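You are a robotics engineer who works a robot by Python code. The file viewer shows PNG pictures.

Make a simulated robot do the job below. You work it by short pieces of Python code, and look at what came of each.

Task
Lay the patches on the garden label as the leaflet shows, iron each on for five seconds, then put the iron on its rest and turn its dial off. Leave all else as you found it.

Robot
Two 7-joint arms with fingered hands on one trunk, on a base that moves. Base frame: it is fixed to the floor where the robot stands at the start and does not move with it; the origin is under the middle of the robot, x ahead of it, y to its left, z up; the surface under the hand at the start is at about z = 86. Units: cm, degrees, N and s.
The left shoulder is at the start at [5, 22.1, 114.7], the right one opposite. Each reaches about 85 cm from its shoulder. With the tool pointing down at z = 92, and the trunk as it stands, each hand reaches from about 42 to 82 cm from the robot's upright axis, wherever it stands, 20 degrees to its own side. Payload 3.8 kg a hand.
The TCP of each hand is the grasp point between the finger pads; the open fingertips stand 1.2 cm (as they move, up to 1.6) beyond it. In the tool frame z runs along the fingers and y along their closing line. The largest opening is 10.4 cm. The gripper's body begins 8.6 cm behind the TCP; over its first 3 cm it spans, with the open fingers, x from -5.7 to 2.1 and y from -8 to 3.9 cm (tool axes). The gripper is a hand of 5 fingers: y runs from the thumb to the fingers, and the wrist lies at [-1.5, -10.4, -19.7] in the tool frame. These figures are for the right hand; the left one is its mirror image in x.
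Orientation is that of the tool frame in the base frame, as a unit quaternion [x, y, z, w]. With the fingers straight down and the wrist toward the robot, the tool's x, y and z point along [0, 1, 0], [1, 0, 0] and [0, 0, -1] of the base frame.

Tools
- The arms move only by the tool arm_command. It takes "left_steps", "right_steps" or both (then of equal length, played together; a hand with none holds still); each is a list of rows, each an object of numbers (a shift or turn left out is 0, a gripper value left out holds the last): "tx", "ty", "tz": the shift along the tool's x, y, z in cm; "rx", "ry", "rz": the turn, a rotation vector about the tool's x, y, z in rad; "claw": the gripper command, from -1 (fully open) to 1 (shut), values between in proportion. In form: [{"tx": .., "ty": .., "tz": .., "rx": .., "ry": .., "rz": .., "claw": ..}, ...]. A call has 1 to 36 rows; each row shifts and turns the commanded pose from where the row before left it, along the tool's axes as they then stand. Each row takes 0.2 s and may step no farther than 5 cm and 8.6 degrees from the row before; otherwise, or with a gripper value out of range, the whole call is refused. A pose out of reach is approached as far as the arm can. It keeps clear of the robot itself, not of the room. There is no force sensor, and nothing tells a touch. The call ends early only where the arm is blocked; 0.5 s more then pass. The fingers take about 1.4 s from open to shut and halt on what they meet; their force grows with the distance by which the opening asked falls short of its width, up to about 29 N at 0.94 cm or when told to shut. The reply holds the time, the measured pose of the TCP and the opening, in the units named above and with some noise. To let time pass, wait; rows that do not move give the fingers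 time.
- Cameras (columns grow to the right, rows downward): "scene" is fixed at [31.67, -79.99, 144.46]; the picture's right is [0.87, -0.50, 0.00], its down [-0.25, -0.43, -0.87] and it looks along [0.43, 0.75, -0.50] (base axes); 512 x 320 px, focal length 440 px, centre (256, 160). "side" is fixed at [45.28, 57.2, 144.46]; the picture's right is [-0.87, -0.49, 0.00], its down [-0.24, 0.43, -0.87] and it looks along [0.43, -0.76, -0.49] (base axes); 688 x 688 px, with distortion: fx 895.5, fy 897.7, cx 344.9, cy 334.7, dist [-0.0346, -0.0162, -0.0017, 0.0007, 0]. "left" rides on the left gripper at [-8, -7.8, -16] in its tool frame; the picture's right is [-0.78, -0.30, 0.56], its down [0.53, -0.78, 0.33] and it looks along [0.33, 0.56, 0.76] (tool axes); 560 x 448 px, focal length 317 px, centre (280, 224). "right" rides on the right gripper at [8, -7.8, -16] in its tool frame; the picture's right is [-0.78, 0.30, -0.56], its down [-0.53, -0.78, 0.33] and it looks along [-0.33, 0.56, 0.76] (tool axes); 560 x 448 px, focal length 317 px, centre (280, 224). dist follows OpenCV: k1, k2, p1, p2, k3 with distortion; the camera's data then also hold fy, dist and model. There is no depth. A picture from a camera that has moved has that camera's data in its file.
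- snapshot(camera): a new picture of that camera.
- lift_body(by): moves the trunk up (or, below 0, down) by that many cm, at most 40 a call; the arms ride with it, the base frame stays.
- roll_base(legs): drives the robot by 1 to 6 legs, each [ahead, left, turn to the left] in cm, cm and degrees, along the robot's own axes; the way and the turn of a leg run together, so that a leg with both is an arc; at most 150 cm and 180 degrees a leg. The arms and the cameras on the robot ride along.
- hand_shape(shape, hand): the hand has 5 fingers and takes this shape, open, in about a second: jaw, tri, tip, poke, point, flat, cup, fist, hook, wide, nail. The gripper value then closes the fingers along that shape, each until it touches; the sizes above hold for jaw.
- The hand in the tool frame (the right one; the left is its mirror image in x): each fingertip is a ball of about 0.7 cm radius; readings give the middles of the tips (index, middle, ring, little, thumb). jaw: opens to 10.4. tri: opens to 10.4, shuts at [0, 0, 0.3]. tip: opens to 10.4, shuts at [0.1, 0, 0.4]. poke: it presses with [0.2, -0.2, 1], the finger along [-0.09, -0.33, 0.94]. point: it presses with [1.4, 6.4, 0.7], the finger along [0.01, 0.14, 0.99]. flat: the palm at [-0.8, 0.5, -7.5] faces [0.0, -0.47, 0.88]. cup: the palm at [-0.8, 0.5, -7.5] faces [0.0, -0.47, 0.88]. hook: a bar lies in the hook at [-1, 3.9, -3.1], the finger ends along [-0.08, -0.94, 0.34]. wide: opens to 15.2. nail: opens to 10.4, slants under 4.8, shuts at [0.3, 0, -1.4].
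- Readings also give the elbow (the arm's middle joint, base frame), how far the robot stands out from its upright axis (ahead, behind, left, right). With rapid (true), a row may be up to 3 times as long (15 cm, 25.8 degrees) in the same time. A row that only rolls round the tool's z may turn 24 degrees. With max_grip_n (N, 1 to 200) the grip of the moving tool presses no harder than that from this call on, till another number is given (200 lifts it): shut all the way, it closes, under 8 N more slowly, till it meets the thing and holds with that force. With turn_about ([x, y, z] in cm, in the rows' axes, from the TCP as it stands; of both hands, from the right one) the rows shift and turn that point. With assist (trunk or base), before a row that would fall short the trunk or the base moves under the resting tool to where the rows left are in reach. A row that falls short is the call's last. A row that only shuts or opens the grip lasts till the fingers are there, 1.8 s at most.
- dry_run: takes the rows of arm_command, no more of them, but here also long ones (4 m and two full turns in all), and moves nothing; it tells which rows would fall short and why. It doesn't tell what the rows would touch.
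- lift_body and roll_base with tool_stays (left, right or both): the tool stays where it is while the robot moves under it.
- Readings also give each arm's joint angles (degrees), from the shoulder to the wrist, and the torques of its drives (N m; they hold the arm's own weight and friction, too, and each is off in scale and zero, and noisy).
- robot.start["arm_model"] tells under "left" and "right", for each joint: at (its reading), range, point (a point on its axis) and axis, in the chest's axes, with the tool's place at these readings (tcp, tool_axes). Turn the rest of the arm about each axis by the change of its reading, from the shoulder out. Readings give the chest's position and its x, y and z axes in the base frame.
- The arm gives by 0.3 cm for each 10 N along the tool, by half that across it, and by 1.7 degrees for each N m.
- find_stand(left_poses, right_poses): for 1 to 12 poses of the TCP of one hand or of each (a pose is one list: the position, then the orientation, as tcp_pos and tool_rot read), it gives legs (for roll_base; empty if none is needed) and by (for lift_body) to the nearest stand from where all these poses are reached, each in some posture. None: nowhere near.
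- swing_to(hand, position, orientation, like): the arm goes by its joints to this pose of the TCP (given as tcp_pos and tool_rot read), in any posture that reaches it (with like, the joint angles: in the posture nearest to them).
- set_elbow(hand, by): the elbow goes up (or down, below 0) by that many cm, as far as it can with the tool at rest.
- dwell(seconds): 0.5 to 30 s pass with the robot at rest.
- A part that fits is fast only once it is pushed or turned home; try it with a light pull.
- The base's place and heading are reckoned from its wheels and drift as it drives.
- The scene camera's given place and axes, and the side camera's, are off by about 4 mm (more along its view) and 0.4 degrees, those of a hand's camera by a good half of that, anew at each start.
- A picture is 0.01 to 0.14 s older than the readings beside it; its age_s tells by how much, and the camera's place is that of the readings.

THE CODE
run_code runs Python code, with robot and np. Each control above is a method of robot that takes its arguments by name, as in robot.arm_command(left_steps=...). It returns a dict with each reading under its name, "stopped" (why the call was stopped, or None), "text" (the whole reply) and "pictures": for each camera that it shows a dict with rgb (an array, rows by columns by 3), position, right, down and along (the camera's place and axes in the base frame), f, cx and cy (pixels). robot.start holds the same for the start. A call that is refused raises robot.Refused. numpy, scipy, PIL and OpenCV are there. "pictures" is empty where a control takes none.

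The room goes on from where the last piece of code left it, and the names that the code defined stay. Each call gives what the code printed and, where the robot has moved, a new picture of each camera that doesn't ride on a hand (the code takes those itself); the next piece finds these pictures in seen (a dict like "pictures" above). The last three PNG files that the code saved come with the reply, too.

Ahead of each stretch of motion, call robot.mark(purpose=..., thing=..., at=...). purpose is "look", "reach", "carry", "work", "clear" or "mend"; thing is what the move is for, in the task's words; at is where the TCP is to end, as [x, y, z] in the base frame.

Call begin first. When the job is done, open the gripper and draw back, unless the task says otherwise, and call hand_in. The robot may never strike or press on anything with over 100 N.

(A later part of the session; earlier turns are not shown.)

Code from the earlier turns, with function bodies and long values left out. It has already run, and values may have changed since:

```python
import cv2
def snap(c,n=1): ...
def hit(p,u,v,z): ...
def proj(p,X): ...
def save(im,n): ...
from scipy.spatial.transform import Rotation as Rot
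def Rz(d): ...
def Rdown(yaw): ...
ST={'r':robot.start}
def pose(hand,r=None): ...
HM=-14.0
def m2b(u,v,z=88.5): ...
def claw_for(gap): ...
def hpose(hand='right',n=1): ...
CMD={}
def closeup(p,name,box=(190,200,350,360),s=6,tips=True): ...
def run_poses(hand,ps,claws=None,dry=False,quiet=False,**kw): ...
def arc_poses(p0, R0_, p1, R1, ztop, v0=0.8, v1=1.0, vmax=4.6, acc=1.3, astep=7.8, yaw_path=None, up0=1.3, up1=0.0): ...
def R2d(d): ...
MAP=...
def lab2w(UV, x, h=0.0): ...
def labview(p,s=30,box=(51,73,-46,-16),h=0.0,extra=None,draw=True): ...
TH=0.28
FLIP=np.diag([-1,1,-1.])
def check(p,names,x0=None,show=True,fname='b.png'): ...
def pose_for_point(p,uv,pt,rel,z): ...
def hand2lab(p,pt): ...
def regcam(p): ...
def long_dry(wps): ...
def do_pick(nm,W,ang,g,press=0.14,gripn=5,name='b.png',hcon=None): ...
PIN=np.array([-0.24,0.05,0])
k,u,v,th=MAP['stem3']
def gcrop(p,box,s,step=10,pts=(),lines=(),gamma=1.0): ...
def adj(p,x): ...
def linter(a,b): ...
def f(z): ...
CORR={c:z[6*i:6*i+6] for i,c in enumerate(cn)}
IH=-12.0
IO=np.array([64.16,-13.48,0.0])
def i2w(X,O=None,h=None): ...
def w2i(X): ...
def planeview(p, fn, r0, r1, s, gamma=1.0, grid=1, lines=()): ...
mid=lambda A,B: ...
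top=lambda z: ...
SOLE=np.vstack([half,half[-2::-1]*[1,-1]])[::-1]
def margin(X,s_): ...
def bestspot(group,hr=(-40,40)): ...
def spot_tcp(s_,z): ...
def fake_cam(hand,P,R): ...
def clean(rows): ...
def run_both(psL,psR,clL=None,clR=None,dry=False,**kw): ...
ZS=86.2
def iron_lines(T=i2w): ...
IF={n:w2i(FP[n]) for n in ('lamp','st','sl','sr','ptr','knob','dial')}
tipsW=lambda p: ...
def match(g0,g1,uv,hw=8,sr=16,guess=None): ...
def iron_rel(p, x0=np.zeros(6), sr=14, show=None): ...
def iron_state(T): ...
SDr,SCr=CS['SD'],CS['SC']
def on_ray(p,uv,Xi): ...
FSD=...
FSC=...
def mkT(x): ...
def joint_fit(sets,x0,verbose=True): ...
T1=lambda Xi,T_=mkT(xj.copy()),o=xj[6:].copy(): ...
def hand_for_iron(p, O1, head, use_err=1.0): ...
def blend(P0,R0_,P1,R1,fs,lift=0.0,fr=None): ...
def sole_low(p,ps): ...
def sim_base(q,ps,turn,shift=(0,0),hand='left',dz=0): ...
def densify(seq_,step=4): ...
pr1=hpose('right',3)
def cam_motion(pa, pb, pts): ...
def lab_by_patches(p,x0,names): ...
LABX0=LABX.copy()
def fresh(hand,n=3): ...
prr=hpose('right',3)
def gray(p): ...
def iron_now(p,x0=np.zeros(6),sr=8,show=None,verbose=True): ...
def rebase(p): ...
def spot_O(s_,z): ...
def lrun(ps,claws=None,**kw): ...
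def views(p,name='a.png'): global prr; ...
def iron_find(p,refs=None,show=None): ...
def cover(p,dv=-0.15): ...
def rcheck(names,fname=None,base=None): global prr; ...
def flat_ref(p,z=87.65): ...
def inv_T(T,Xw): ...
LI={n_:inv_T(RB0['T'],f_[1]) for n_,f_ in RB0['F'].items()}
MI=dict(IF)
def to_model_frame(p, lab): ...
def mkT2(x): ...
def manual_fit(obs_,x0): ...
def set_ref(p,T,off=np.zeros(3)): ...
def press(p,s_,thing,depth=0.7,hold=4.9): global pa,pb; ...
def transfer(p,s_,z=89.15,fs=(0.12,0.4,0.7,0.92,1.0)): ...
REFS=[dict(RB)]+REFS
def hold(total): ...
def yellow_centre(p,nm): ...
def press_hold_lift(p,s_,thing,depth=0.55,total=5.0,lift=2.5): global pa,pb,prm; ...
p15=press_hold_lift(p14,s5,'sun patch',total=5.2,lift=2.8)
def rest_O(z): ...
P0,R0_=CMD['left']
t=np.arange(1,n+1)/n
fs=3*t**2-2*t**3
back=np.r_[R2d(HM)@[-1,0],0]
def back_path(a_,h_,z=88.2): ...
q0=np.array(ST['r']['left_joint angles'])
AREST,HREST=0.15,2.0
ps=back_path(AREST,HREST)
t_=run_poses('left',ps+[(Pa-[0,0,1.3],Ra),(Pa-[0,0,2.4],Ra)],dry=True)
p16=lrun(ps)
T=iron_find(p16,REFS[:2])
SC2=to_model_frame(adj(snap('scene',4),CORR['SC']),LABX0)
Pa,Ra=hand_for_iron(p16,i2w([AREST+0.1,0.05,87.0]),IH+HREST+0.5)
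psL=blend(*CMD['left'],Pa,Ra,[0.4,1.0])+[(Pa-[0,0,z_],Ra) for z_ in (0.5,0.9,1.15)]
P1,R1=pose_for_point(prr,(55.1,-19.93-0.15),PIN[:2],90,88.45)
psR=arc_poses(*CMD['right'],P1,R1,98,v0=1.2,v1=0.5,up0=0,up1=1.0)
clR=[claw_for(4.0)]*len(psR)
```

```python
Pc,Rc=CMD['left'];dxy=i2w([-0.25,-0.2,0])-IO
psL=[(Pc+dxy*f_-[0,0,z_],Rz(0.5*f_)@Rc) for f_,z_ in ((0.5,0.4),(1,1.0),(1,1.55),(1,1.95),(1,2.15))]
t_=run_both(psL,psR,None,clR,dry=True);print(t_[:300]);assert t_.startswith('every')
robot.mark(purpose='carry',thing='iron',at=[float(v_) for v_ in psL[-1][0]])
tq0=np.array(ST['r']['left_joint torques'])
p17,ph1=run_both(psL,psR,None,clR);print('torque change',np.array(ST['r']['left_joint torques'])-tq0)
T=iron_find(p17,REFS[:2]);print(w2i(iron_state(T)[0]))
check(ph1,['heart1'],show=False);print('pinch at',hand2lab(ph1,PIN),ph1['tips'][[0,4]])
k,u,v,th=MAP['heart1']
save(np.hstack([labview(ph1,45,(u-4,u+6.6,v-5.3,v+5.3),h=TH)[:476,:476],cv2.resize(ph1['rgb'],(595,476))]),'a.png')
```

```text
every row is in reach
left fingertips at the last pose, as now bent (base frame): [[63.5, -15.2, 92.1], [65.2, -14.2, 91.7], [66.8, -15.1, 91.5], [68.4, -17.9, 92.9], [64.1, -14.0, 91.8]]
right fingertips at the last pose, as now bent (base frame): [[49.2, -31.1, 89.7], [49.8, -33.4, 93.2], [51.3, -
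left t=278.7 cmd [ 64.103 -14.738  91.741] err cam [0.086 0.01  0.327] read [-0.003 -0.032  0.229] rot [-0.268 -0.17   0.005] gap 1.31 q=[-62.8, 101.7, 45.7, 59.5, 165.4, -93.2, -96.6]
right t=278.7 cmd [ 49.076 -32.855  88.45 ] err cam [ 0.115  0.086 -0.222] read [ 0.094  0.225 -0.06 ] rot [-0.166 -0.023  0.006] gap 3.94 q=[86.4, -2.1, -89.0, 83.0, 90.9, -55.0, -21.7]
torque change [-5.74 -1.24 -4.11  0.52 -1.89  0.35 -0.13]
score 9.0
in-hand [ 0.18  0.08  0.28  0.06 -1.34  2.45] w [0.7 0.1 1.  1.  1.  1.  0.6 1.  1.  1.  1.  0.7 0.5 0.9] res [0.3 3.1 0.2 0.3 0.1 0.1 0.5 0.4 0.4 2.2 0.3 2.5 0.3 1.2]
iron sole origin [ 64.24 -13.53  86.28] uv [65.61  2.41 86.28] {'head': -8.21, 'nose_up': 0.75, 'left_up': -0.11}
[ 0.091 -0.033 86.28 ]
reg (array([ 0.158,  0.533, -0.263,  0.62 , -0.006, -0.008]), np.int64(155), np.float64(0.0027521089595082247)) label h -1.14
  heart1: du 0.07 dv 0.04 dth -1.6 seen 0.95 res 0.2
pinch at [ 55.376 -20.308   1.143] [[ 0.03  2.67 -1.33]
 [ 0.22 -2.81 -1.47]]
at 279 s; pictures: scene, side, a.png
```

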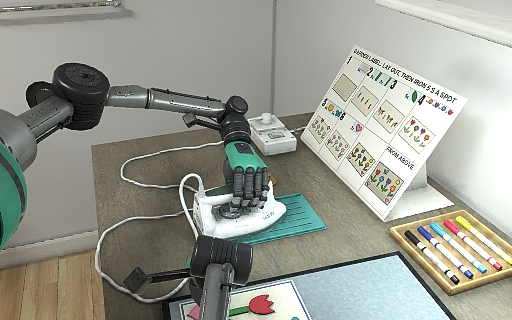

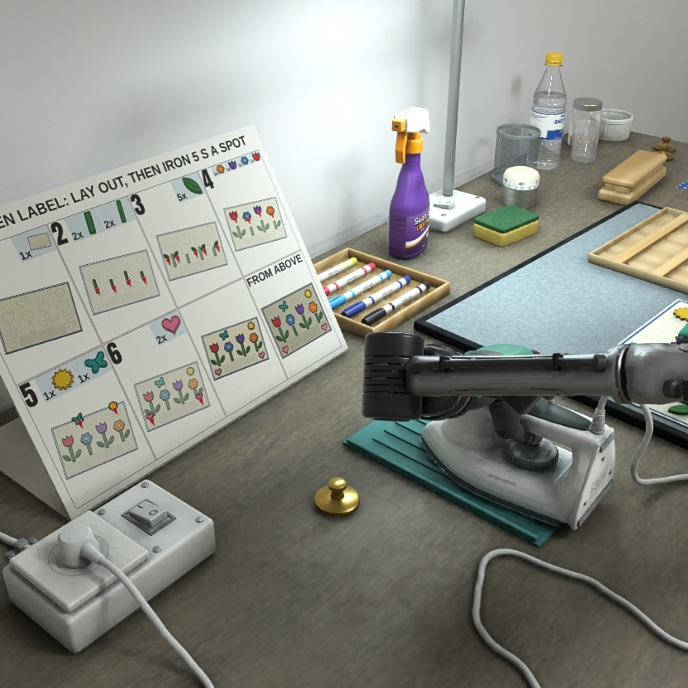

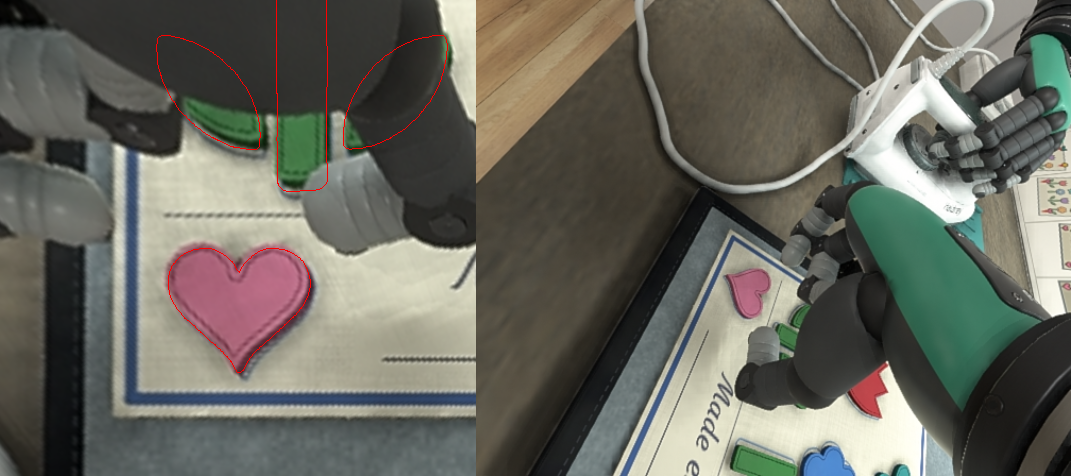

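```python
P0,R0_=CMD['right'];cur=hand2lab(ph1,PIN)
P1=P0+np.r_[R2d(HM)@(np.array([55.2,-20.24])-cur[:2]),-1.27]
robot.mark(purpose='look',thing='heart patch, whether it is ironed on',at=[float(v_) for v_ in P1])
q=run_poses('right',[(P1+[0,0,0.45],R0_),(P1,R0_),(P1,R0_),(P1,R0_)],[None,None,None,1.0],max_grip_n=2)
check(q,['heart1'],show=False);print('pinch at',hand2lab(q,PIN),q['tips'][[0,4]],q['gap'])
print('tips in label',[np.round(hand2lab(q,FLIP@t_),2) for t_ in q['tips'][[0,4]]])
save(np.hstack([labview(q,45,(u-4,u+6.6,v-5.3,v+5.3),h=TH)[:476,:476],closeup(q,None,s=3,tips=False)[:476]]),'a.png')
```

```text
t=281.0 cmd [ 48.922 -32.747  87.18 ] yaw 76.2 | err cam [ 0.035  0.069 -0.283] read [ 0.108 -0.053 -0.17 ] rot [-0.108 -0.107 -0.019] gap 2.94 tips [ 0.16  2.21 -1.41  0.27 -2.1  -1.43] q=[85.9, -1.9, -90.8, 83.1, 90.6, -53.0, -21.7]
reg (array([ 0.19 ,  0.5  , -0.169,  0.721, -0.013,  0.013]), np.int64(135), np.float64(0.0032398435717983045)) label h 0.28
  heart1: du 0.05 dv -0.01 dth -3.0 seen 0.81 res 0.34
pinch at [ 55.114 -20.227  -0.284] [[ 0.16  2.21 -1.41]
 [ 0.27 -2.1  -1.43]] 2.94
tips in label [array([ 55.21, -18.07,   1.12]), array([ 55.06, -22.37,   1.15])]
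at 281 s; pictures: scene, side, a.png
```

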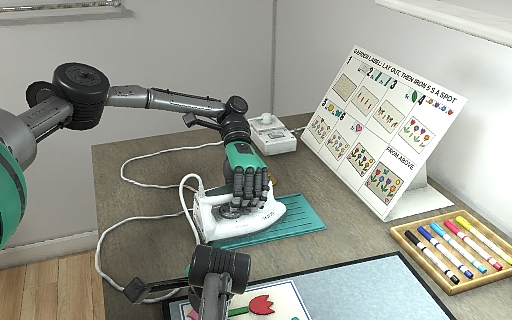

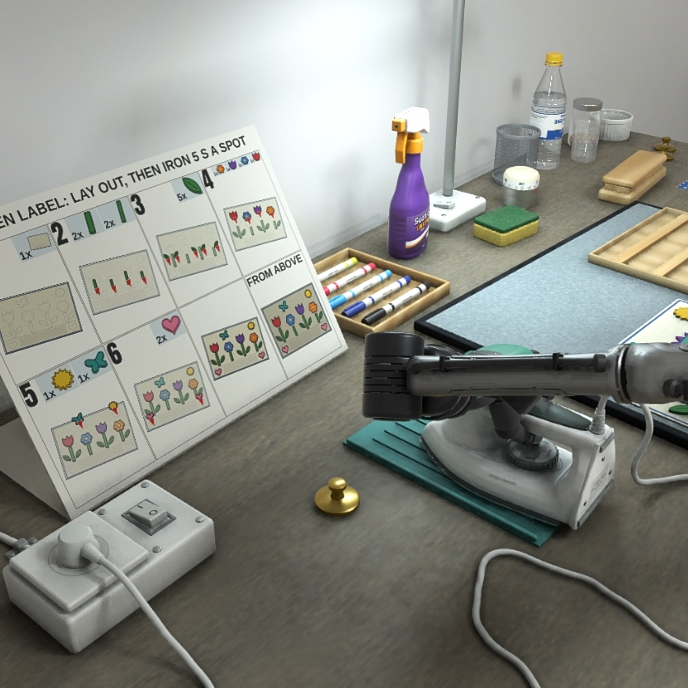

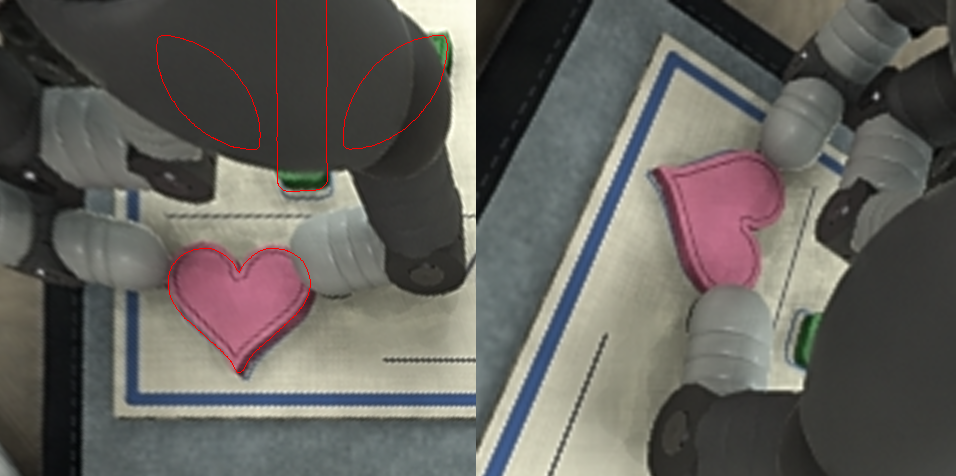

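```python
P0,R0_=CMD['right'];P1=P0+np.r_[R2d(HM)@[-0.27,0.05],0.05]
q2=run_poses('right',[(P1,R0_),(P1,R0_)])
check(q2,['heart1'],show=False);print('pinch at',hand2lab(q2,PIN),q2['tips'][[0,4]],q2['gap'])
print('tips in label',[np.round(hand2lab(q2,FLIP@t_),2) for t_ in q2['tips'][[0,4]]])
save(np.hstack([labview(p,90,(u-2.8,u+3.2,v-2.8,v+2.8),h=TH)[:536,:500] for p in (ph1,q,q2)]),'a.png')
save(np.hstack([closeup(p,None,s=3,tips=False)[:476] for p in (q,q2)]),'b.png')
```

```text
t=281.7 cmd [ 48.672 -32.633  87.23 ] yaw 76.2 | err cam [ 0.15   0.102 -0.236] read [ 0.158 -0.017 -0.18 ] rot [-0.202 -0.26   0.055] gap 2.85 tips [ 0.22  2.13 -1.34  0.18 -1.99 -1.51] q=[86.0, -1.7, -90.9, 83.9, 90.2, -53.0, -21.0]
reg (array([ 0.18 ,  0.62 , -0.113,  1.277,  0.023, -0.073]), np.int64(134), np.float64(0.004183681589388198)) label h 0.24
  heart1: du 0.03 dv 0.03 dth -3.0 seen 0.84 res 0.32
pinch at [ 55.062 -20.168  -0.24 ] [[ 0.22  2.13 -1.34]
 [ 0.18 -1.99 -1.51]] 2.85
tips in label [array([ 55.11, -18.08,   1.09]), array([ 55.08, -22.2 ,   1.28])]
at 282 s; pictures: scene, side, a.png, b.png
```

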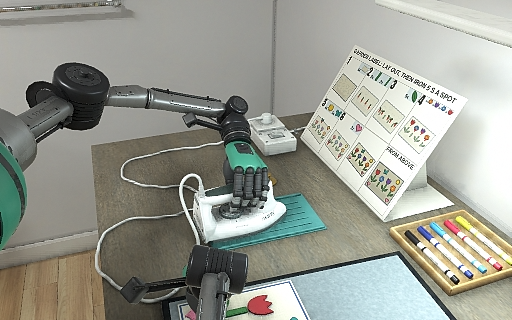

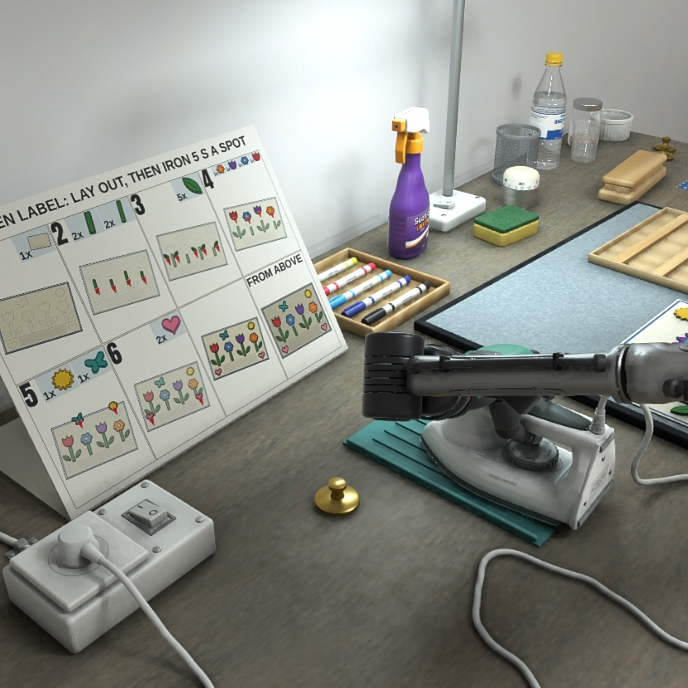

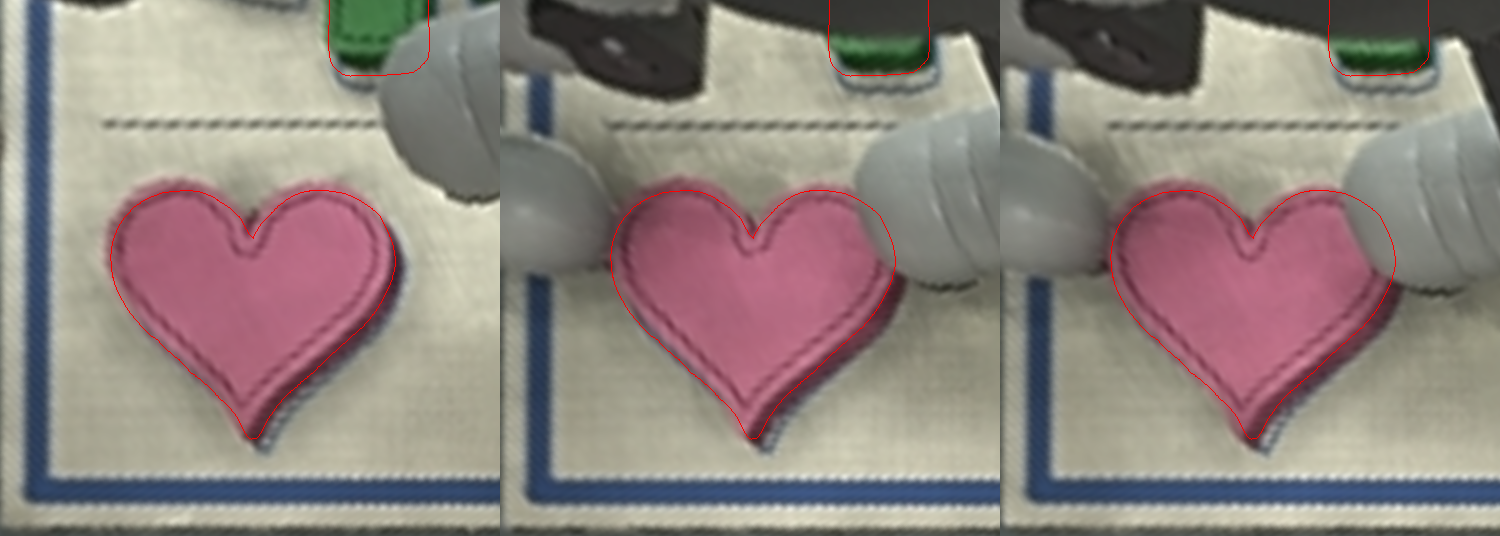

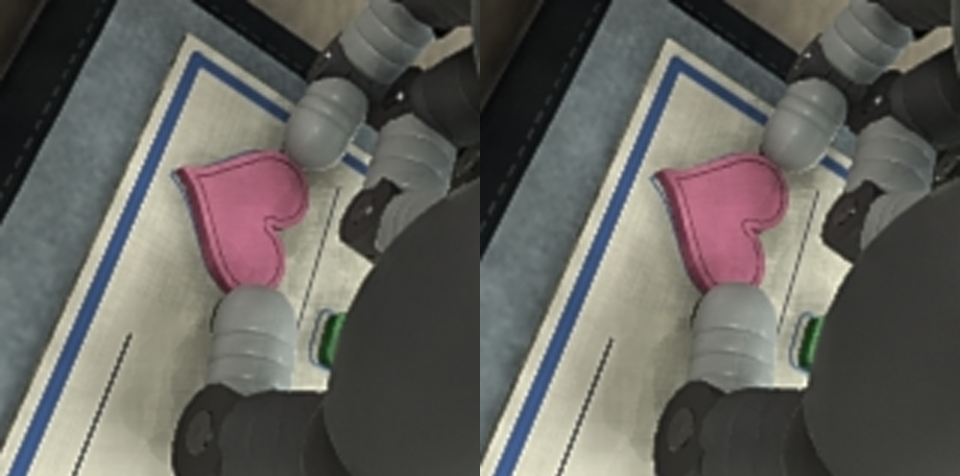

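```python
g0,g1=gray(q),gray(q2)
pts={'mat corner':lab2w([[49.6,-14.6]],q['lab'])[0],'label corner':lab2w([linter('bl','bn')],q['lab'])[0],'heart notch':lab2w([[55.2,-19.9]],q['lab'],TH)[0],'stem end':lab2w([[57.2,-21.3]],q['lab'])[0],'text':lab2w([[54.9,-26]],q['lab'])[0],'sign end':lab2w([[53.42,-23.3]],q['lab'])[0]}
for n_,X in pts.items():
    uv=proj(q,X);v_,m=match(g0,g1,uv,hw=10,sr=6);print(n_,np.round(uv),np.round(v_-uv,2),round(m,2))
save(np.hstack([gcrop(p,(170,150,330,330),4,step=20,pts=[]) for p in (q,q2)]),'a.png')
```

```text
mat corner [232. 160.] [3. 3.] 0.95
label corner [255. 219.] [-0.25  1.5 ] 0.97
heart notch [279. 274.] [-0.25  0.75] 0.84
stem end [296. 311.] [0.   1.25] 0.95
text [236. 380.] [0.75 1.5 ] 0.98
sign end [231. 315.] [0.75 1.25] 0.93
at 282 s; pictures: a.png
```

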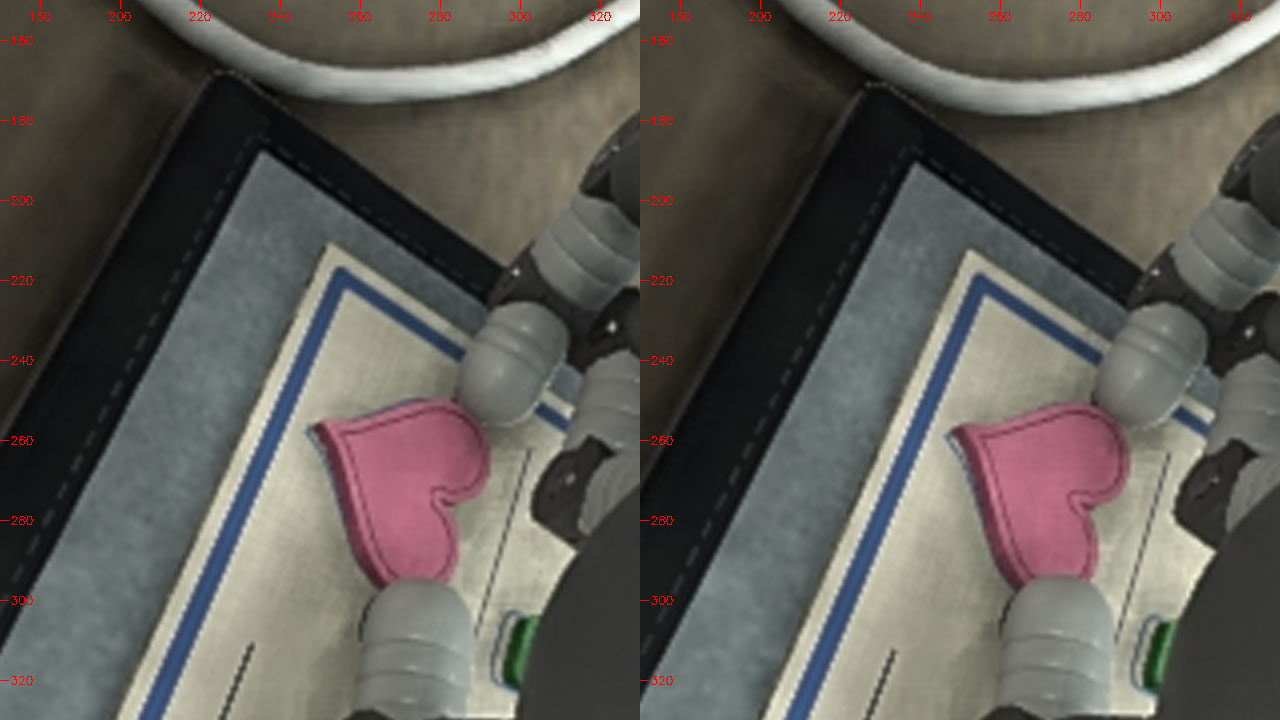

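```python
P0,R0_=CMD['right'];P1=P0+[0,0,0.25];P2=P1+np.r_[R2d(HM)@[0.33,0.0],0.0]
q3=run_poses('right',[(P1,R0_),(P2,R0_),(P2,R0_)])
check(q3,['heart1'],show=False);print('pinch at',hand2lab(q3,PIN),q3['tips'][[0,4]],q3['gap'])
g0,g1=gray(q2),gray(q3)
pts['mat corner']=hit(q2,239,191,87.1)
for n_,X in pts.items():
    uv=proj(q2,X);v_,m=match(g0,g1,uv,hw=10,sr=10);print(n_,np.round(uv),np.round(v_-uv,2),'static would be',np.round(proj(q3,X)-uv,1),round(m,2))
save(np.hstack([gcrop(p,(170,150,330,330),4,step=20,pts=[]) for p in (q2,q3)]),'a.png')
save(np.hstack([labview(p,90,(u-2.8,u+3.2,v-2.8,v+2.8),h=TH)[:536,:500] for p in (q2,q3)]),'b.png')
```

```text
t=282.9 cmd [ 48.992 -32.713  87.48 ] yaw 76.2 | err cam [ 0.132  0.121 -0.109] read [ 0.128  0.073 -0.17 ] rot [-0.067 -0.105  0.007] gap 2.36 tips [ 0.23  1.89 -1.41  0.19 -1.73 -1.51] q=[86.1, -2.0, -90.5, 83.2, 90.7, -53.4, -21.5]
reg (array([ 0.154,  0.948, -0.088,  1.504, -0.009, -0.081]), np.int64(113), np.float64(0.003911209157248933)) label h -0.12
  heart1: du 0.05 dv -0.54 dth -4.1 seen 0.81 res 0.27
pinch at [ 55.43  -20.463   0.12 ] [[ 0.23  1.89 -1.41]
 [ 0.19 -1.73 -1.51]] 2.36
mat corner [239. 191.] [-6.  0.] static would be [-7.  -0.1] 0.98
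label corner [256. 222.] [-9.75  2.  ] static would be [-7.2 -0.4] 0.99
heart notch [280. 277.] [-9.25  2.5 ] static would be [-7.5 -1. ] 0.61
stem end [296. 314.] [ 7. -9.] static would be [-7.5 -1.4] 0.38
text [236. 383.] [-10.   4.] static would be [-8.4 -2.4] 0.75
sign end [232. 319.] [-10.     1.25] static would be [-8.  -1.5] 0.86
at 284 s; pictures: scene, side, a.png, b.png
```

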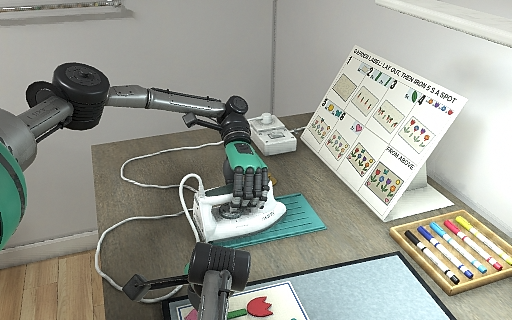

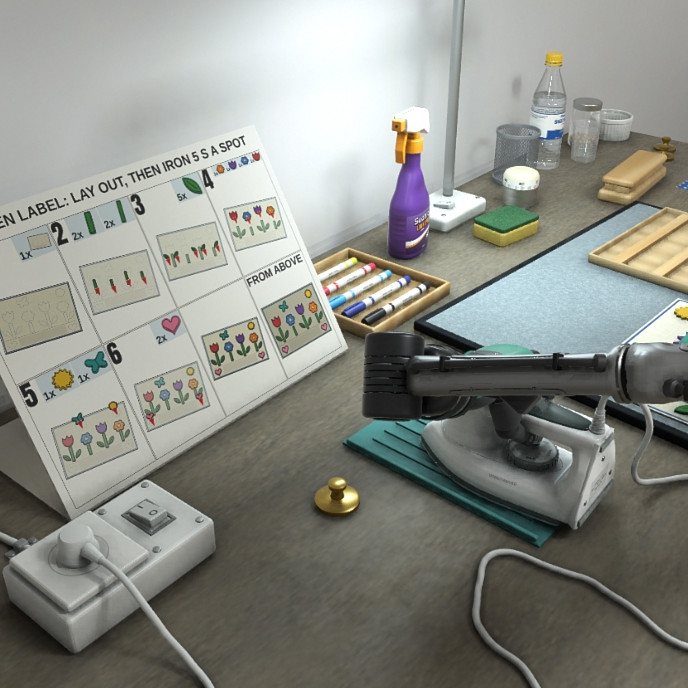

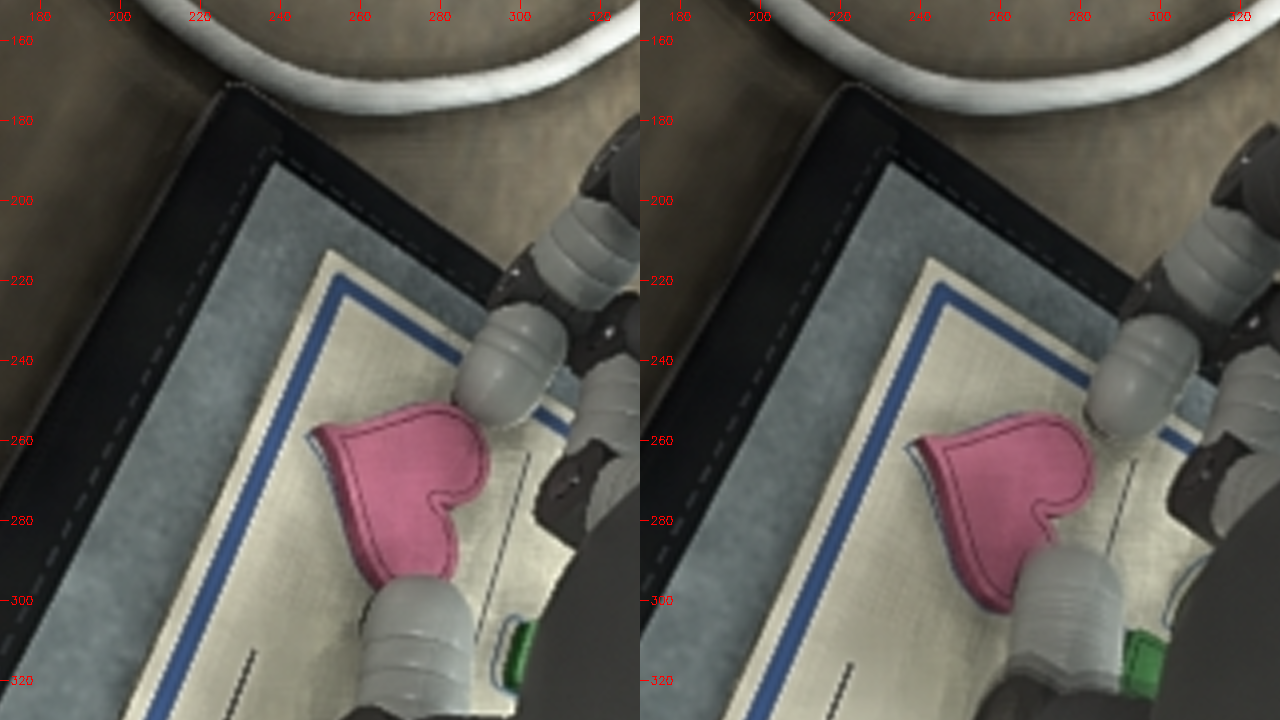

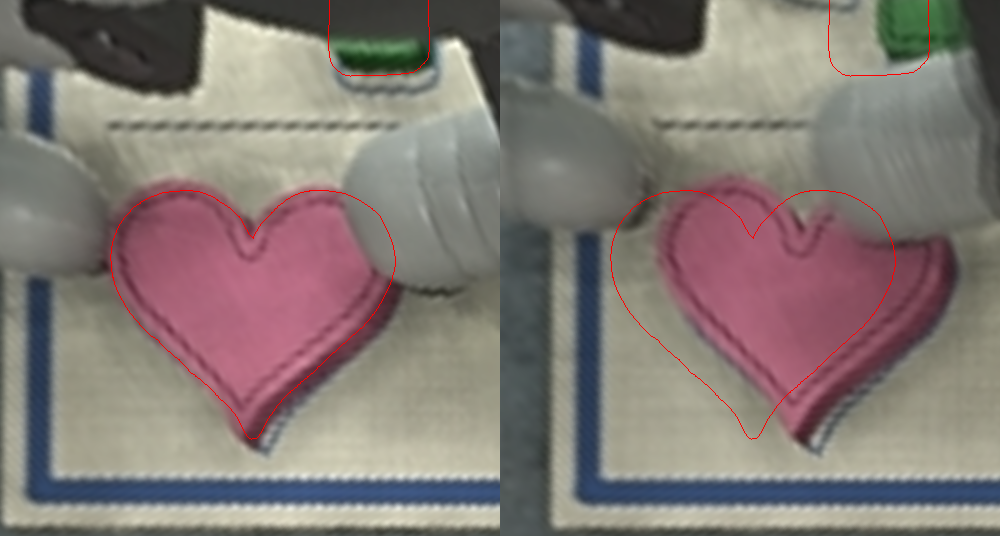

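```python
P0,R0_=CMD['right']
PR=np.array(m2b(50,-36,98));RR_=Rdown(80)
fc=fake_cam('right',PR,RR_);print(proj(fc,i2w([[0,0,90.6],[0,0,100],[12,0,87]])))
ps=[(P0+[0,0,0.35],R0_),(P0+[0,0,1.0],R0_)]+arc_poses(P0+[0,0,1.0],R0_,PR,RR_,97,v0=1.5,v1=1.2,up0=1.0)
cl=[claw_for(4.2)]*len(ps)
t_=run_poses('right',ps,cl,dry=True);print(t_[:100]);assert t_.startswith('every')
robot.mark(purpose='clear',thing='heart patch',at=[float(v_) for v_ in PR])
pr2=run_poses('right',ps,cl,max_grip_n=200)
pL=hpose('left',3);pL['cmd']=CMD['left'];pL['read']=pose('left');T=iron_find(pL,REFS[:2]);print(np.round(inv_T(T,tipsW(pL)),2))
print('tool axes in iron frame',np.round(Rz(-iron_state(T)[2]['head'])@pL['hand'][1],2))
save(np.hstack([cv2.resize(pr2['rgb'],(840,672),interpolation=cv2.INTER_CUBIC),cv2.resize(pL['rgb'],(840,672),interpolation=cv2.INTER_CUBIC)]),'a.png')
```

```text
[[406.546 142.496]
 [464.242 107.062]
 [431.514 194.865]]
every row is in reach
right fingertips at the last pose, as now bent (base frame): [[39.6, -46.1, 99
t=288.6 cmd [ 39.806 -47.027  98.   ] yaw 80.0 | err cam [ 0.116 -0.05  -0.19 ] read [ 0.154 -0.073 -0.15 ] rot [-0.281 -0.126 -0.02 ] gap 4.21 tips [ 0.1   2.78 -1.41  0.23 -2.96 -1.52] q=[90.9, 30.0, -77.9, 115.1, 102.0, -66.1, -23.9]
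score 9.1
in-hand [ 0.13  0.09  0.05  0.63 -0.79  0.88] w [0.8 0.  0.6 1.  0.9 1.  0.9 1.  1.  1.  1.  1.  0.5 1. ] res [0.3 2.7 0.9 0.2 0.3 0.1 0.3 0.1 0.1 0.2 0.3 1.4 0.6 1.9]
iron sole origin [ 64.18 -13.54  86.22] uv [65.55  2.39 86.22] {'head': -8.44, 'nose_up': 0.44, 'left_up': 0.45}
[[-0.22 -1.67 92.41]
 [ 1.25 -0.44 92.03]
 [ 2.99 -1.19 91.71]
 [ 4.78 -3.67 93.26]
 [ 0.16 -0.46 92.  ]]
tool axes in iron frame [[ 0.96  0.09 -0.25]
 [-0.02 -0.92 -0.39]
 [-0.27  0.38 -0.88]]
at 289 s; pictures: scene, side, a.png
```

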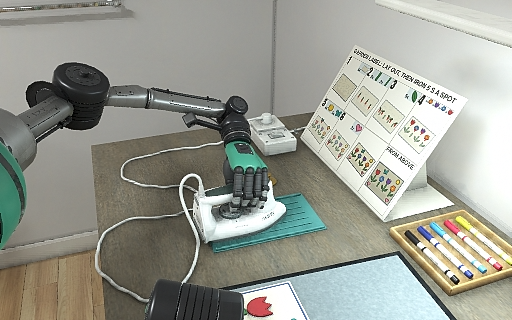

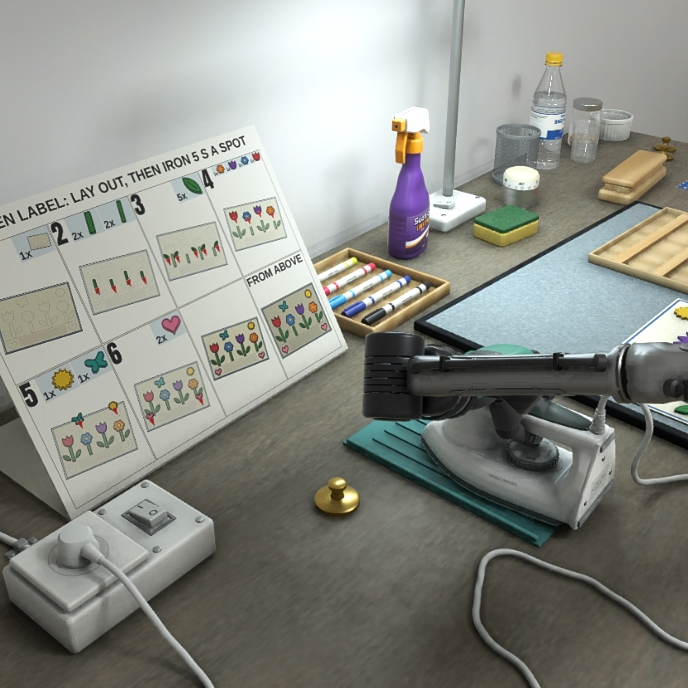

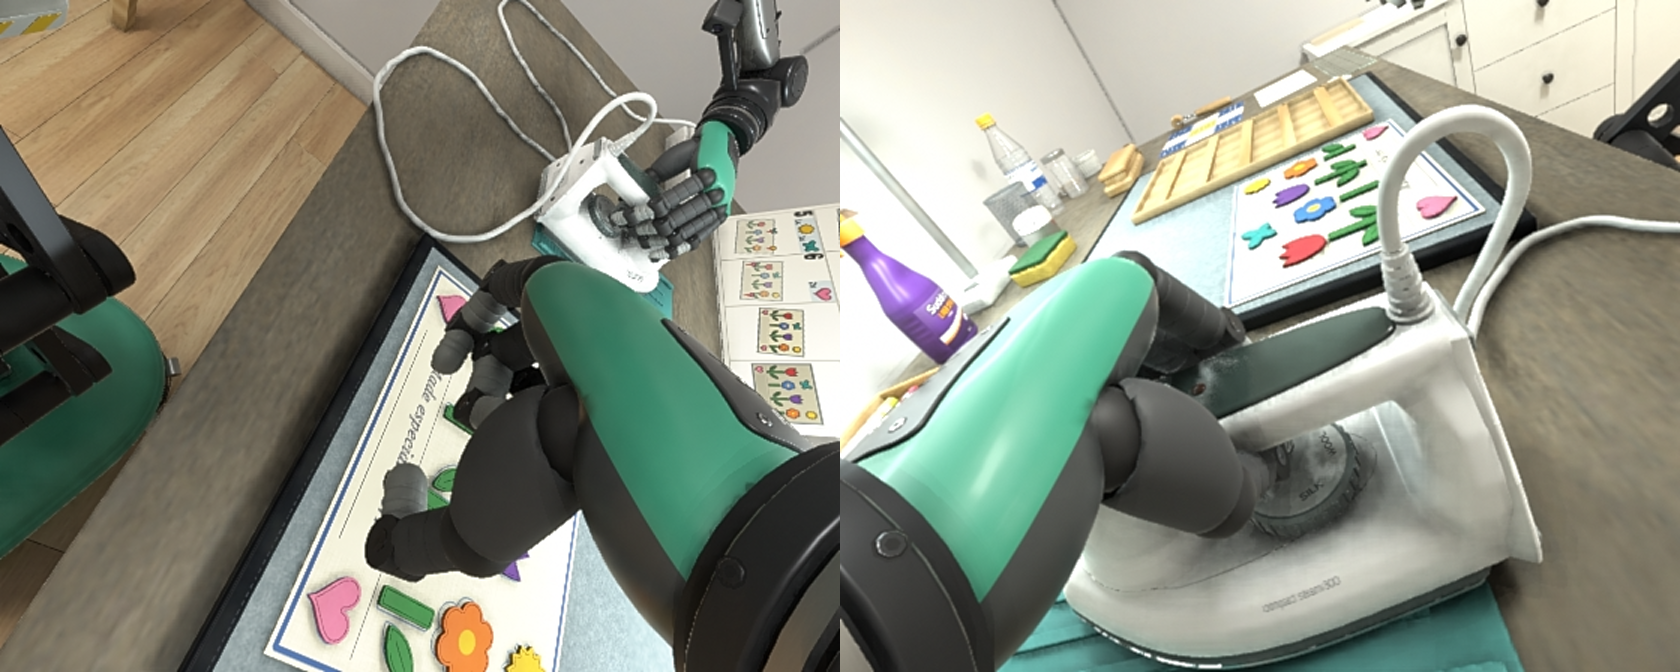

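```python
O_,A_,d_=iron_state(pL['iron']);IO2=np.r_[O_[:2],0];IH2=d_['head']
j2w=lambda X:i2w(X,IO2,IH2);w2j=lambda X:(np.asarray(X,float)-IO2)@Rz(IH2)
def Rdial(phi,yaw=0.0,pitch=0.0):
    R0=np.array([[0,1,0],[1,0,0],[0,0,-1.0]]).T
    return Rz(IH2+yaw)@Rot.from_euler('x',-phi,degrees=True).as_matrix()@Rot.from_euler('y',pitch,degrees=True).as_matrix()@R0
Rd=Rdial(45);print(np.round(Rz(-IH2)@Rd,2))
TIPP=np.array([-0.14,0.03,0.34])
def tip_pose(X,R): return j2w(X)-R@TIPP,R
Pc,Rc=CMD['left'];zt=Rc[:,2]
rel=[(Pc-zt*d,Rc) for d in (0.25,0.6,1.3,2.3,3.8,5.8)]
Pm,Rm_=tip_pose([0.5,8,99],Rd)
def slerp_path(a,b,n,bulge=np.zeros(3)):
    t=np.arange(1,n+1)/n;fs=0.5*t+0.5*(3*t**2-2*t**3);return [(P+bulge*np.sin(np.pi*f_),R) for (P,R),f_ in zip(blend(*a,*b,fs),fs)]
print('turn',np.degrees(np.linalg.norm(Rot.from_matrix(Rd@Rc.T).as_rotvec())))
path=rel+slerp_path(rel[-1],(Pm,Rm_),14,np.array([0,0,3.0]))
stroke=[tip_pose(X,Rd) for X in ([1.6,2.2,93.0],[1.6,0.75,91.0],[0,1.75,91.0],[-1.6,0.75,91.0])]
print(run_poses('left',path+stroke,dry=True))
o=sim_base(np.array(ST['r']['left_joint angles']),path+stroke,0)
for q_,e in o[::3]: print(np.round(q_),round(e,2))
```

```text
[[ 0.    1.   -0.  ]
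 [ 0.71  0.   -0.71]
 [-0.71  0.   -0.71]]
turn 85.15513491013488
every row is in reach
left fingertips at the last pose, as now bent (base frame): [[63.3, -12.7, 91.5], [62.5, -11.0, 90.8], [63.3, -10.0, 89.5], [66.5, -8.9, 89.1], [62.2, -12.0, 91.4]]
[-63.  99.  49.  63. 161. -91. -94.] 0.65
[-63. 100.  51.  59. 161. -95. -93.] 0.5
[ -63.  101.   55.   53.  161. -100.  -88.] 0.24
[-59.  93.  58.  58. 158. -93. -71.] 0.0
[-54.  82.  64.  68. 149. -83. -48.] 0.0
[-56.  72.  71.  79. 138. -72. -26.] 0.0
[-61.  65.  75.  86. 131. -64.  -8.] 0.0
[-62.  66.  61.  97. 130. -44.  -6.] 0.0
at 289 s; pictures: scene, side
```

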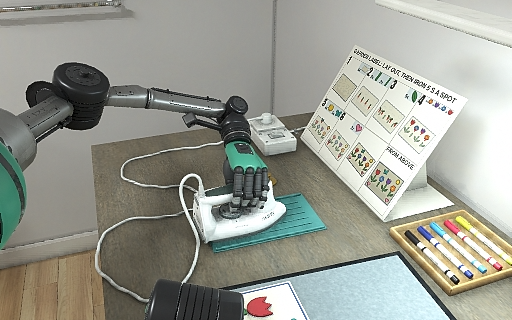

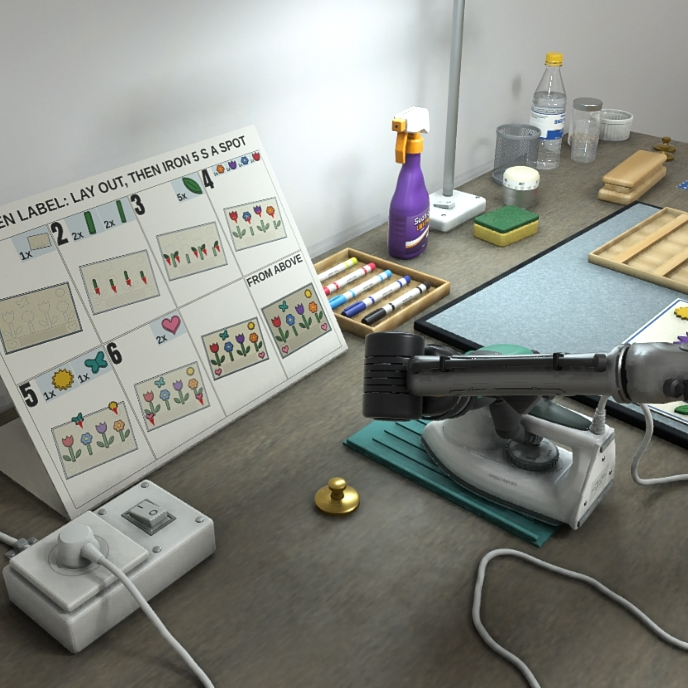

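```python
rel=[(Pc-zt*d,Rc) for d in (0.2,0.5,1.0,1.9,3.2,4.8,6.0)]
robot.mark(purpose='clear',thing='iron',at=[float(v_) for v_ in rel[-1][0]])
p18=lrun(rel,[claw_for(6.0)]*len(rel))
print(np.round(w2j(tipsW(p18)),2))
SD3=to_model_frame(adj(snap('side',4),CORR['SD']),LABX0);SC3=to_model_frame(adj(snap('scene',4),CORR['SC']),LABX0)
Tj=lambda X:j2w(X)
save(np.hstack([gcrop(SD3,(420,370,630,550),3.8,pts=[Tj(MI[k_]) for k_ in MI],lines=iron_lines(Tj)[:2],step=20)[:680],gcrop(SC3,(185,155,300,255),6.8,pts=[Tj(MI[k_]) for k_ in MI],lines=iron_lines(Tj)[:2],step=20)[:680]]),'a.png')
save(gcrop(p18,(130,40,560,448),2.3,lines=iron_lines(Tj)[:2],step=0),'b.png')
```

```text
t=290.5 stopped=None cmd [ 65.97  -12.657  97.05 ] err cam [ 0.004 -0.148  0.345] read [-0.    -0.313  0.22 ] rot [ 0.013 -0.309 -0.061] gap 6.16 tips [-0.66  3.68  0.38  1.09  3.77  0.39  2.66  3.68  0.03 -0.05 -3.82  0.26] tq [10.7, 6.0, 6.34, -0.25, 0.95, -0.49, -0.09]
[[ 1.25 -2.54 98.63]
 [ 2.94 -2.66 98.19]
 [ 4.54 -2.47 98.05]
 [ 6.52 -2.92 99.28]
 [ 1.22  4.41 95.73]]
at 290 s; pictures: scene, side, a.png, b.png
```

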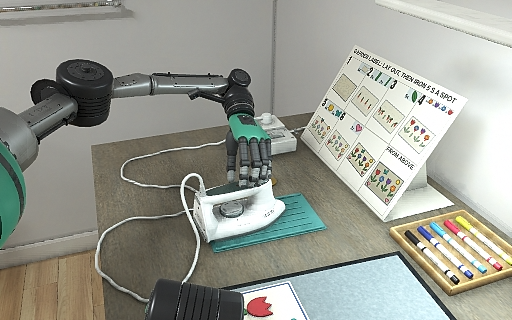

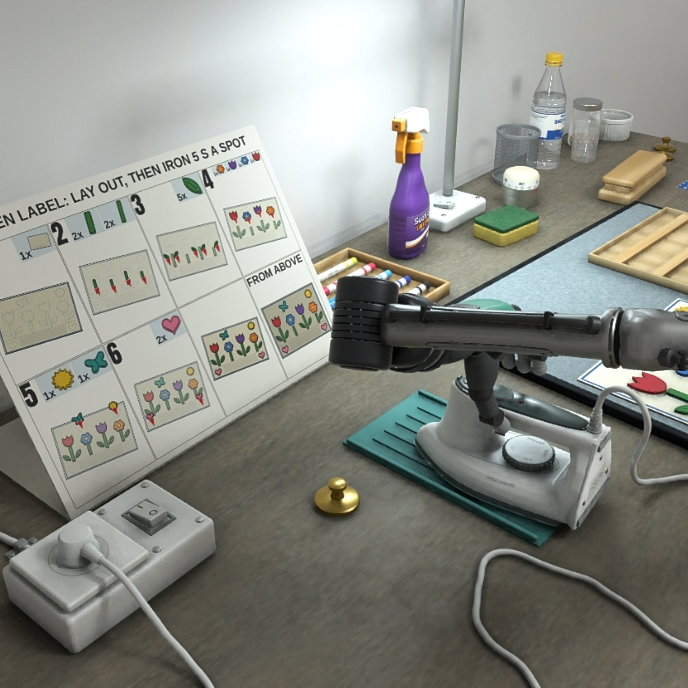

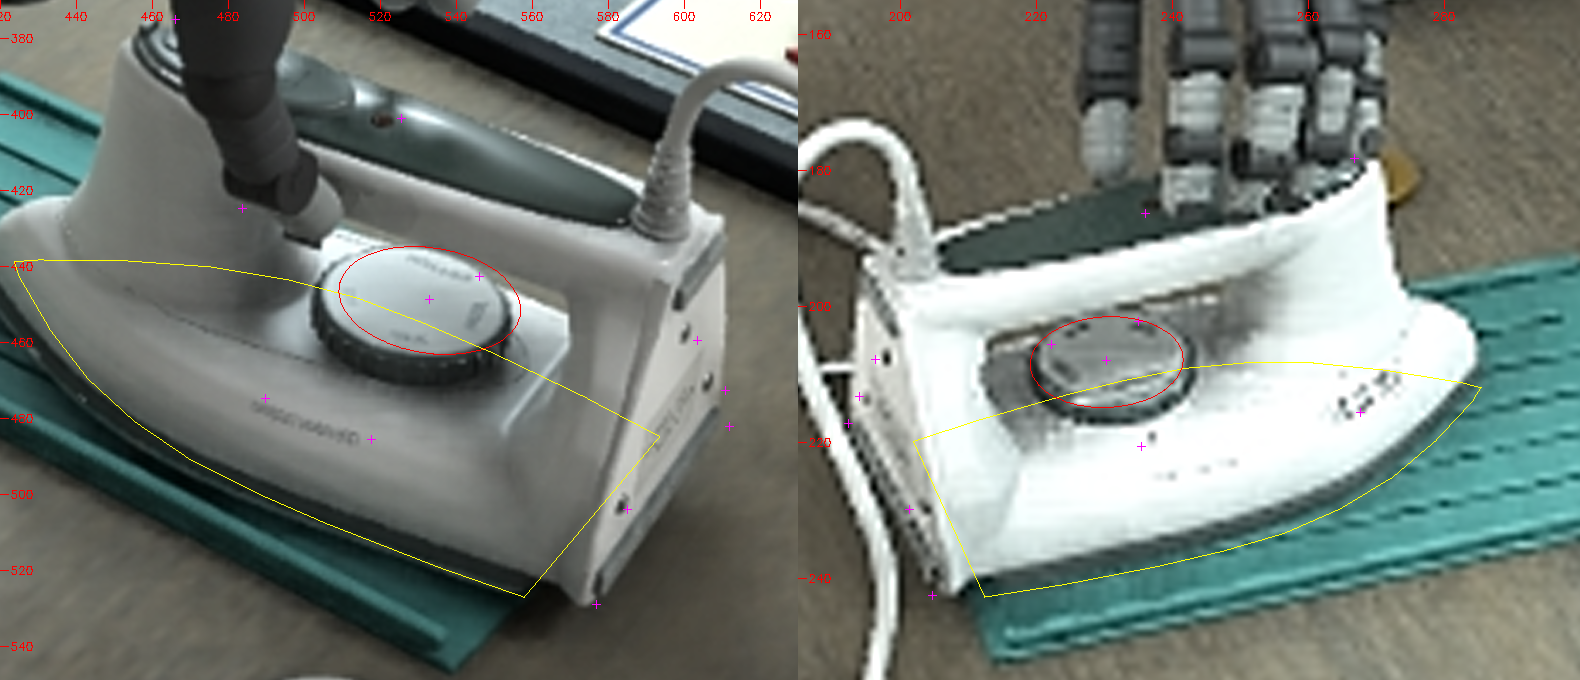

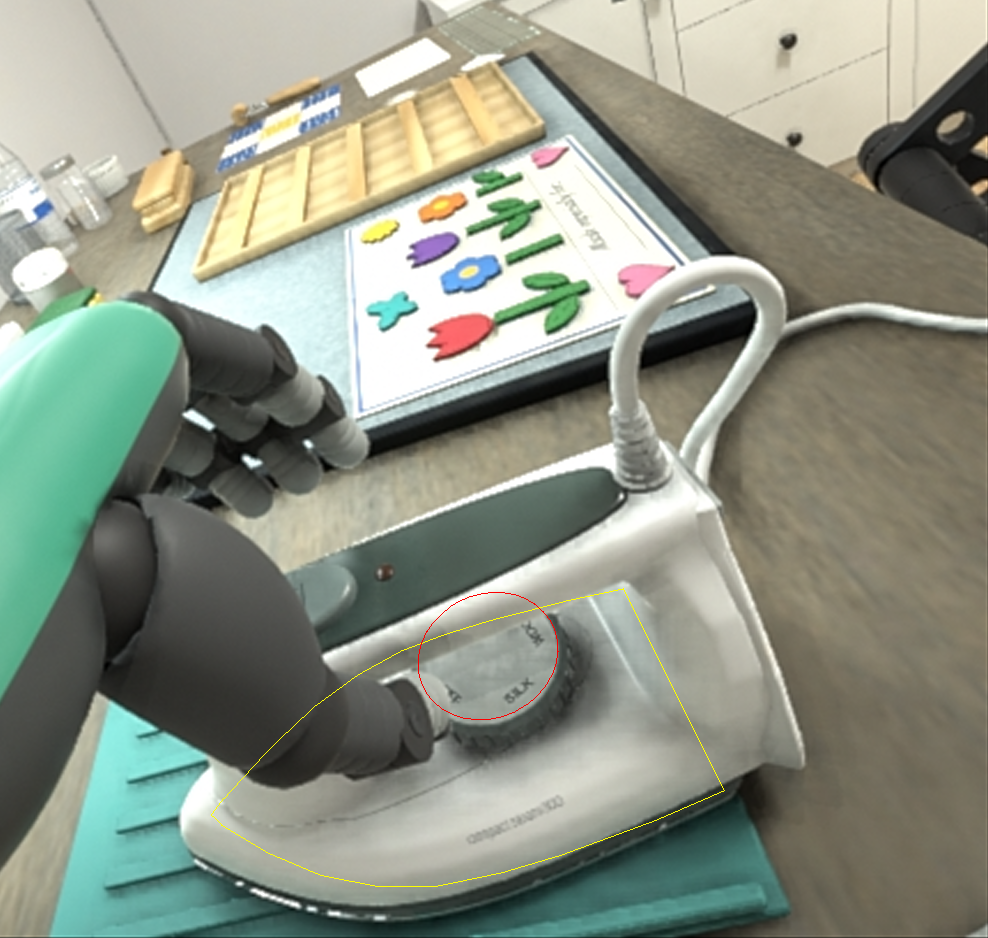

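```python
def iron_fixed(x0,sd=None,sc=None,verbose=True):
    sd=sd or adj(snap('side',4),CORR['SD']);sc=sc or adj(snap('scene',4),CORR['SC'])
    xj,D,sg=joint_fit([(SDr,sd,FSD,0),(SCr,sc,FSC,0)],x0,verbose);O,A_,d=iron_state(mkT(xj));print('iron on rest',np.round(w2i(O),2),d,np.round(sg[:6],2));return xj,mkT(xj),sd,sc
xr,Tr,sd,sc=iron_fixed(np.r_[0.5,0.25,0,0,0,6.5])
print(np.round(w2i(Tr(np.c_[SOLE,np.full(len(SOLE),ZS)])),2)[[0,3,9,13,14,15,18]])
save(np.hstack([gcrop(sd,(410,370,620,550),3.8,pts=[Tr(MI[k_]) for k_ in MI],lines=iron_lines(Tr)[:2],step=20)[:680],gcrop(p18,(190,170,500,448),2.45,lines=iron_lines(Tr)[:2],pts=[Tr(v_) for v_ in LI.values()],step=0)[:680]]),'a.png')
```

```text
[('st', 1.0, 0.7), ('sl', 1.0, 0.2), ('sr', 1.0, 0.2), ('knob', 1.0, 0.4), ('btn', 0.0, 0.0), ('lamp', 1.0, 1.5), ('t1', 1.0, 0.3), ('t2', 1.0, 1.8), ('hbl', 1.0, 0.8), ('foot', 1.0, 0.1), ('notch', 0.0, 0.0), ('plate', 0.1, 0.3), ('ptr', 1.0, 0.2), ('logo', 0.5, 0.3), ('hbr', 1.0, 0.9), ('dial', 1.0, 4.4), ('sleeve', 0.4, 1.0)]
iron on rest [ 0.37  0.26 86.21] {'head': -5.39, 'nose_up': 0.04, 'left_up': 0.13} [0.02 0.04 0.04 0.39 0.22 0.25]
[[-4.34 -4.26 86.2 ]
 [ 2.88 -4.03 86.2 ]
 [12.79  1.7  86.22]
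 [ 5.87  4.93 86.23]
 [ 3.83  5.14 86.23]
 [ 1.84  5.01 86.23]
 [-5.25  3.59 86.22]]
at 290 s; pictures: a.png
```

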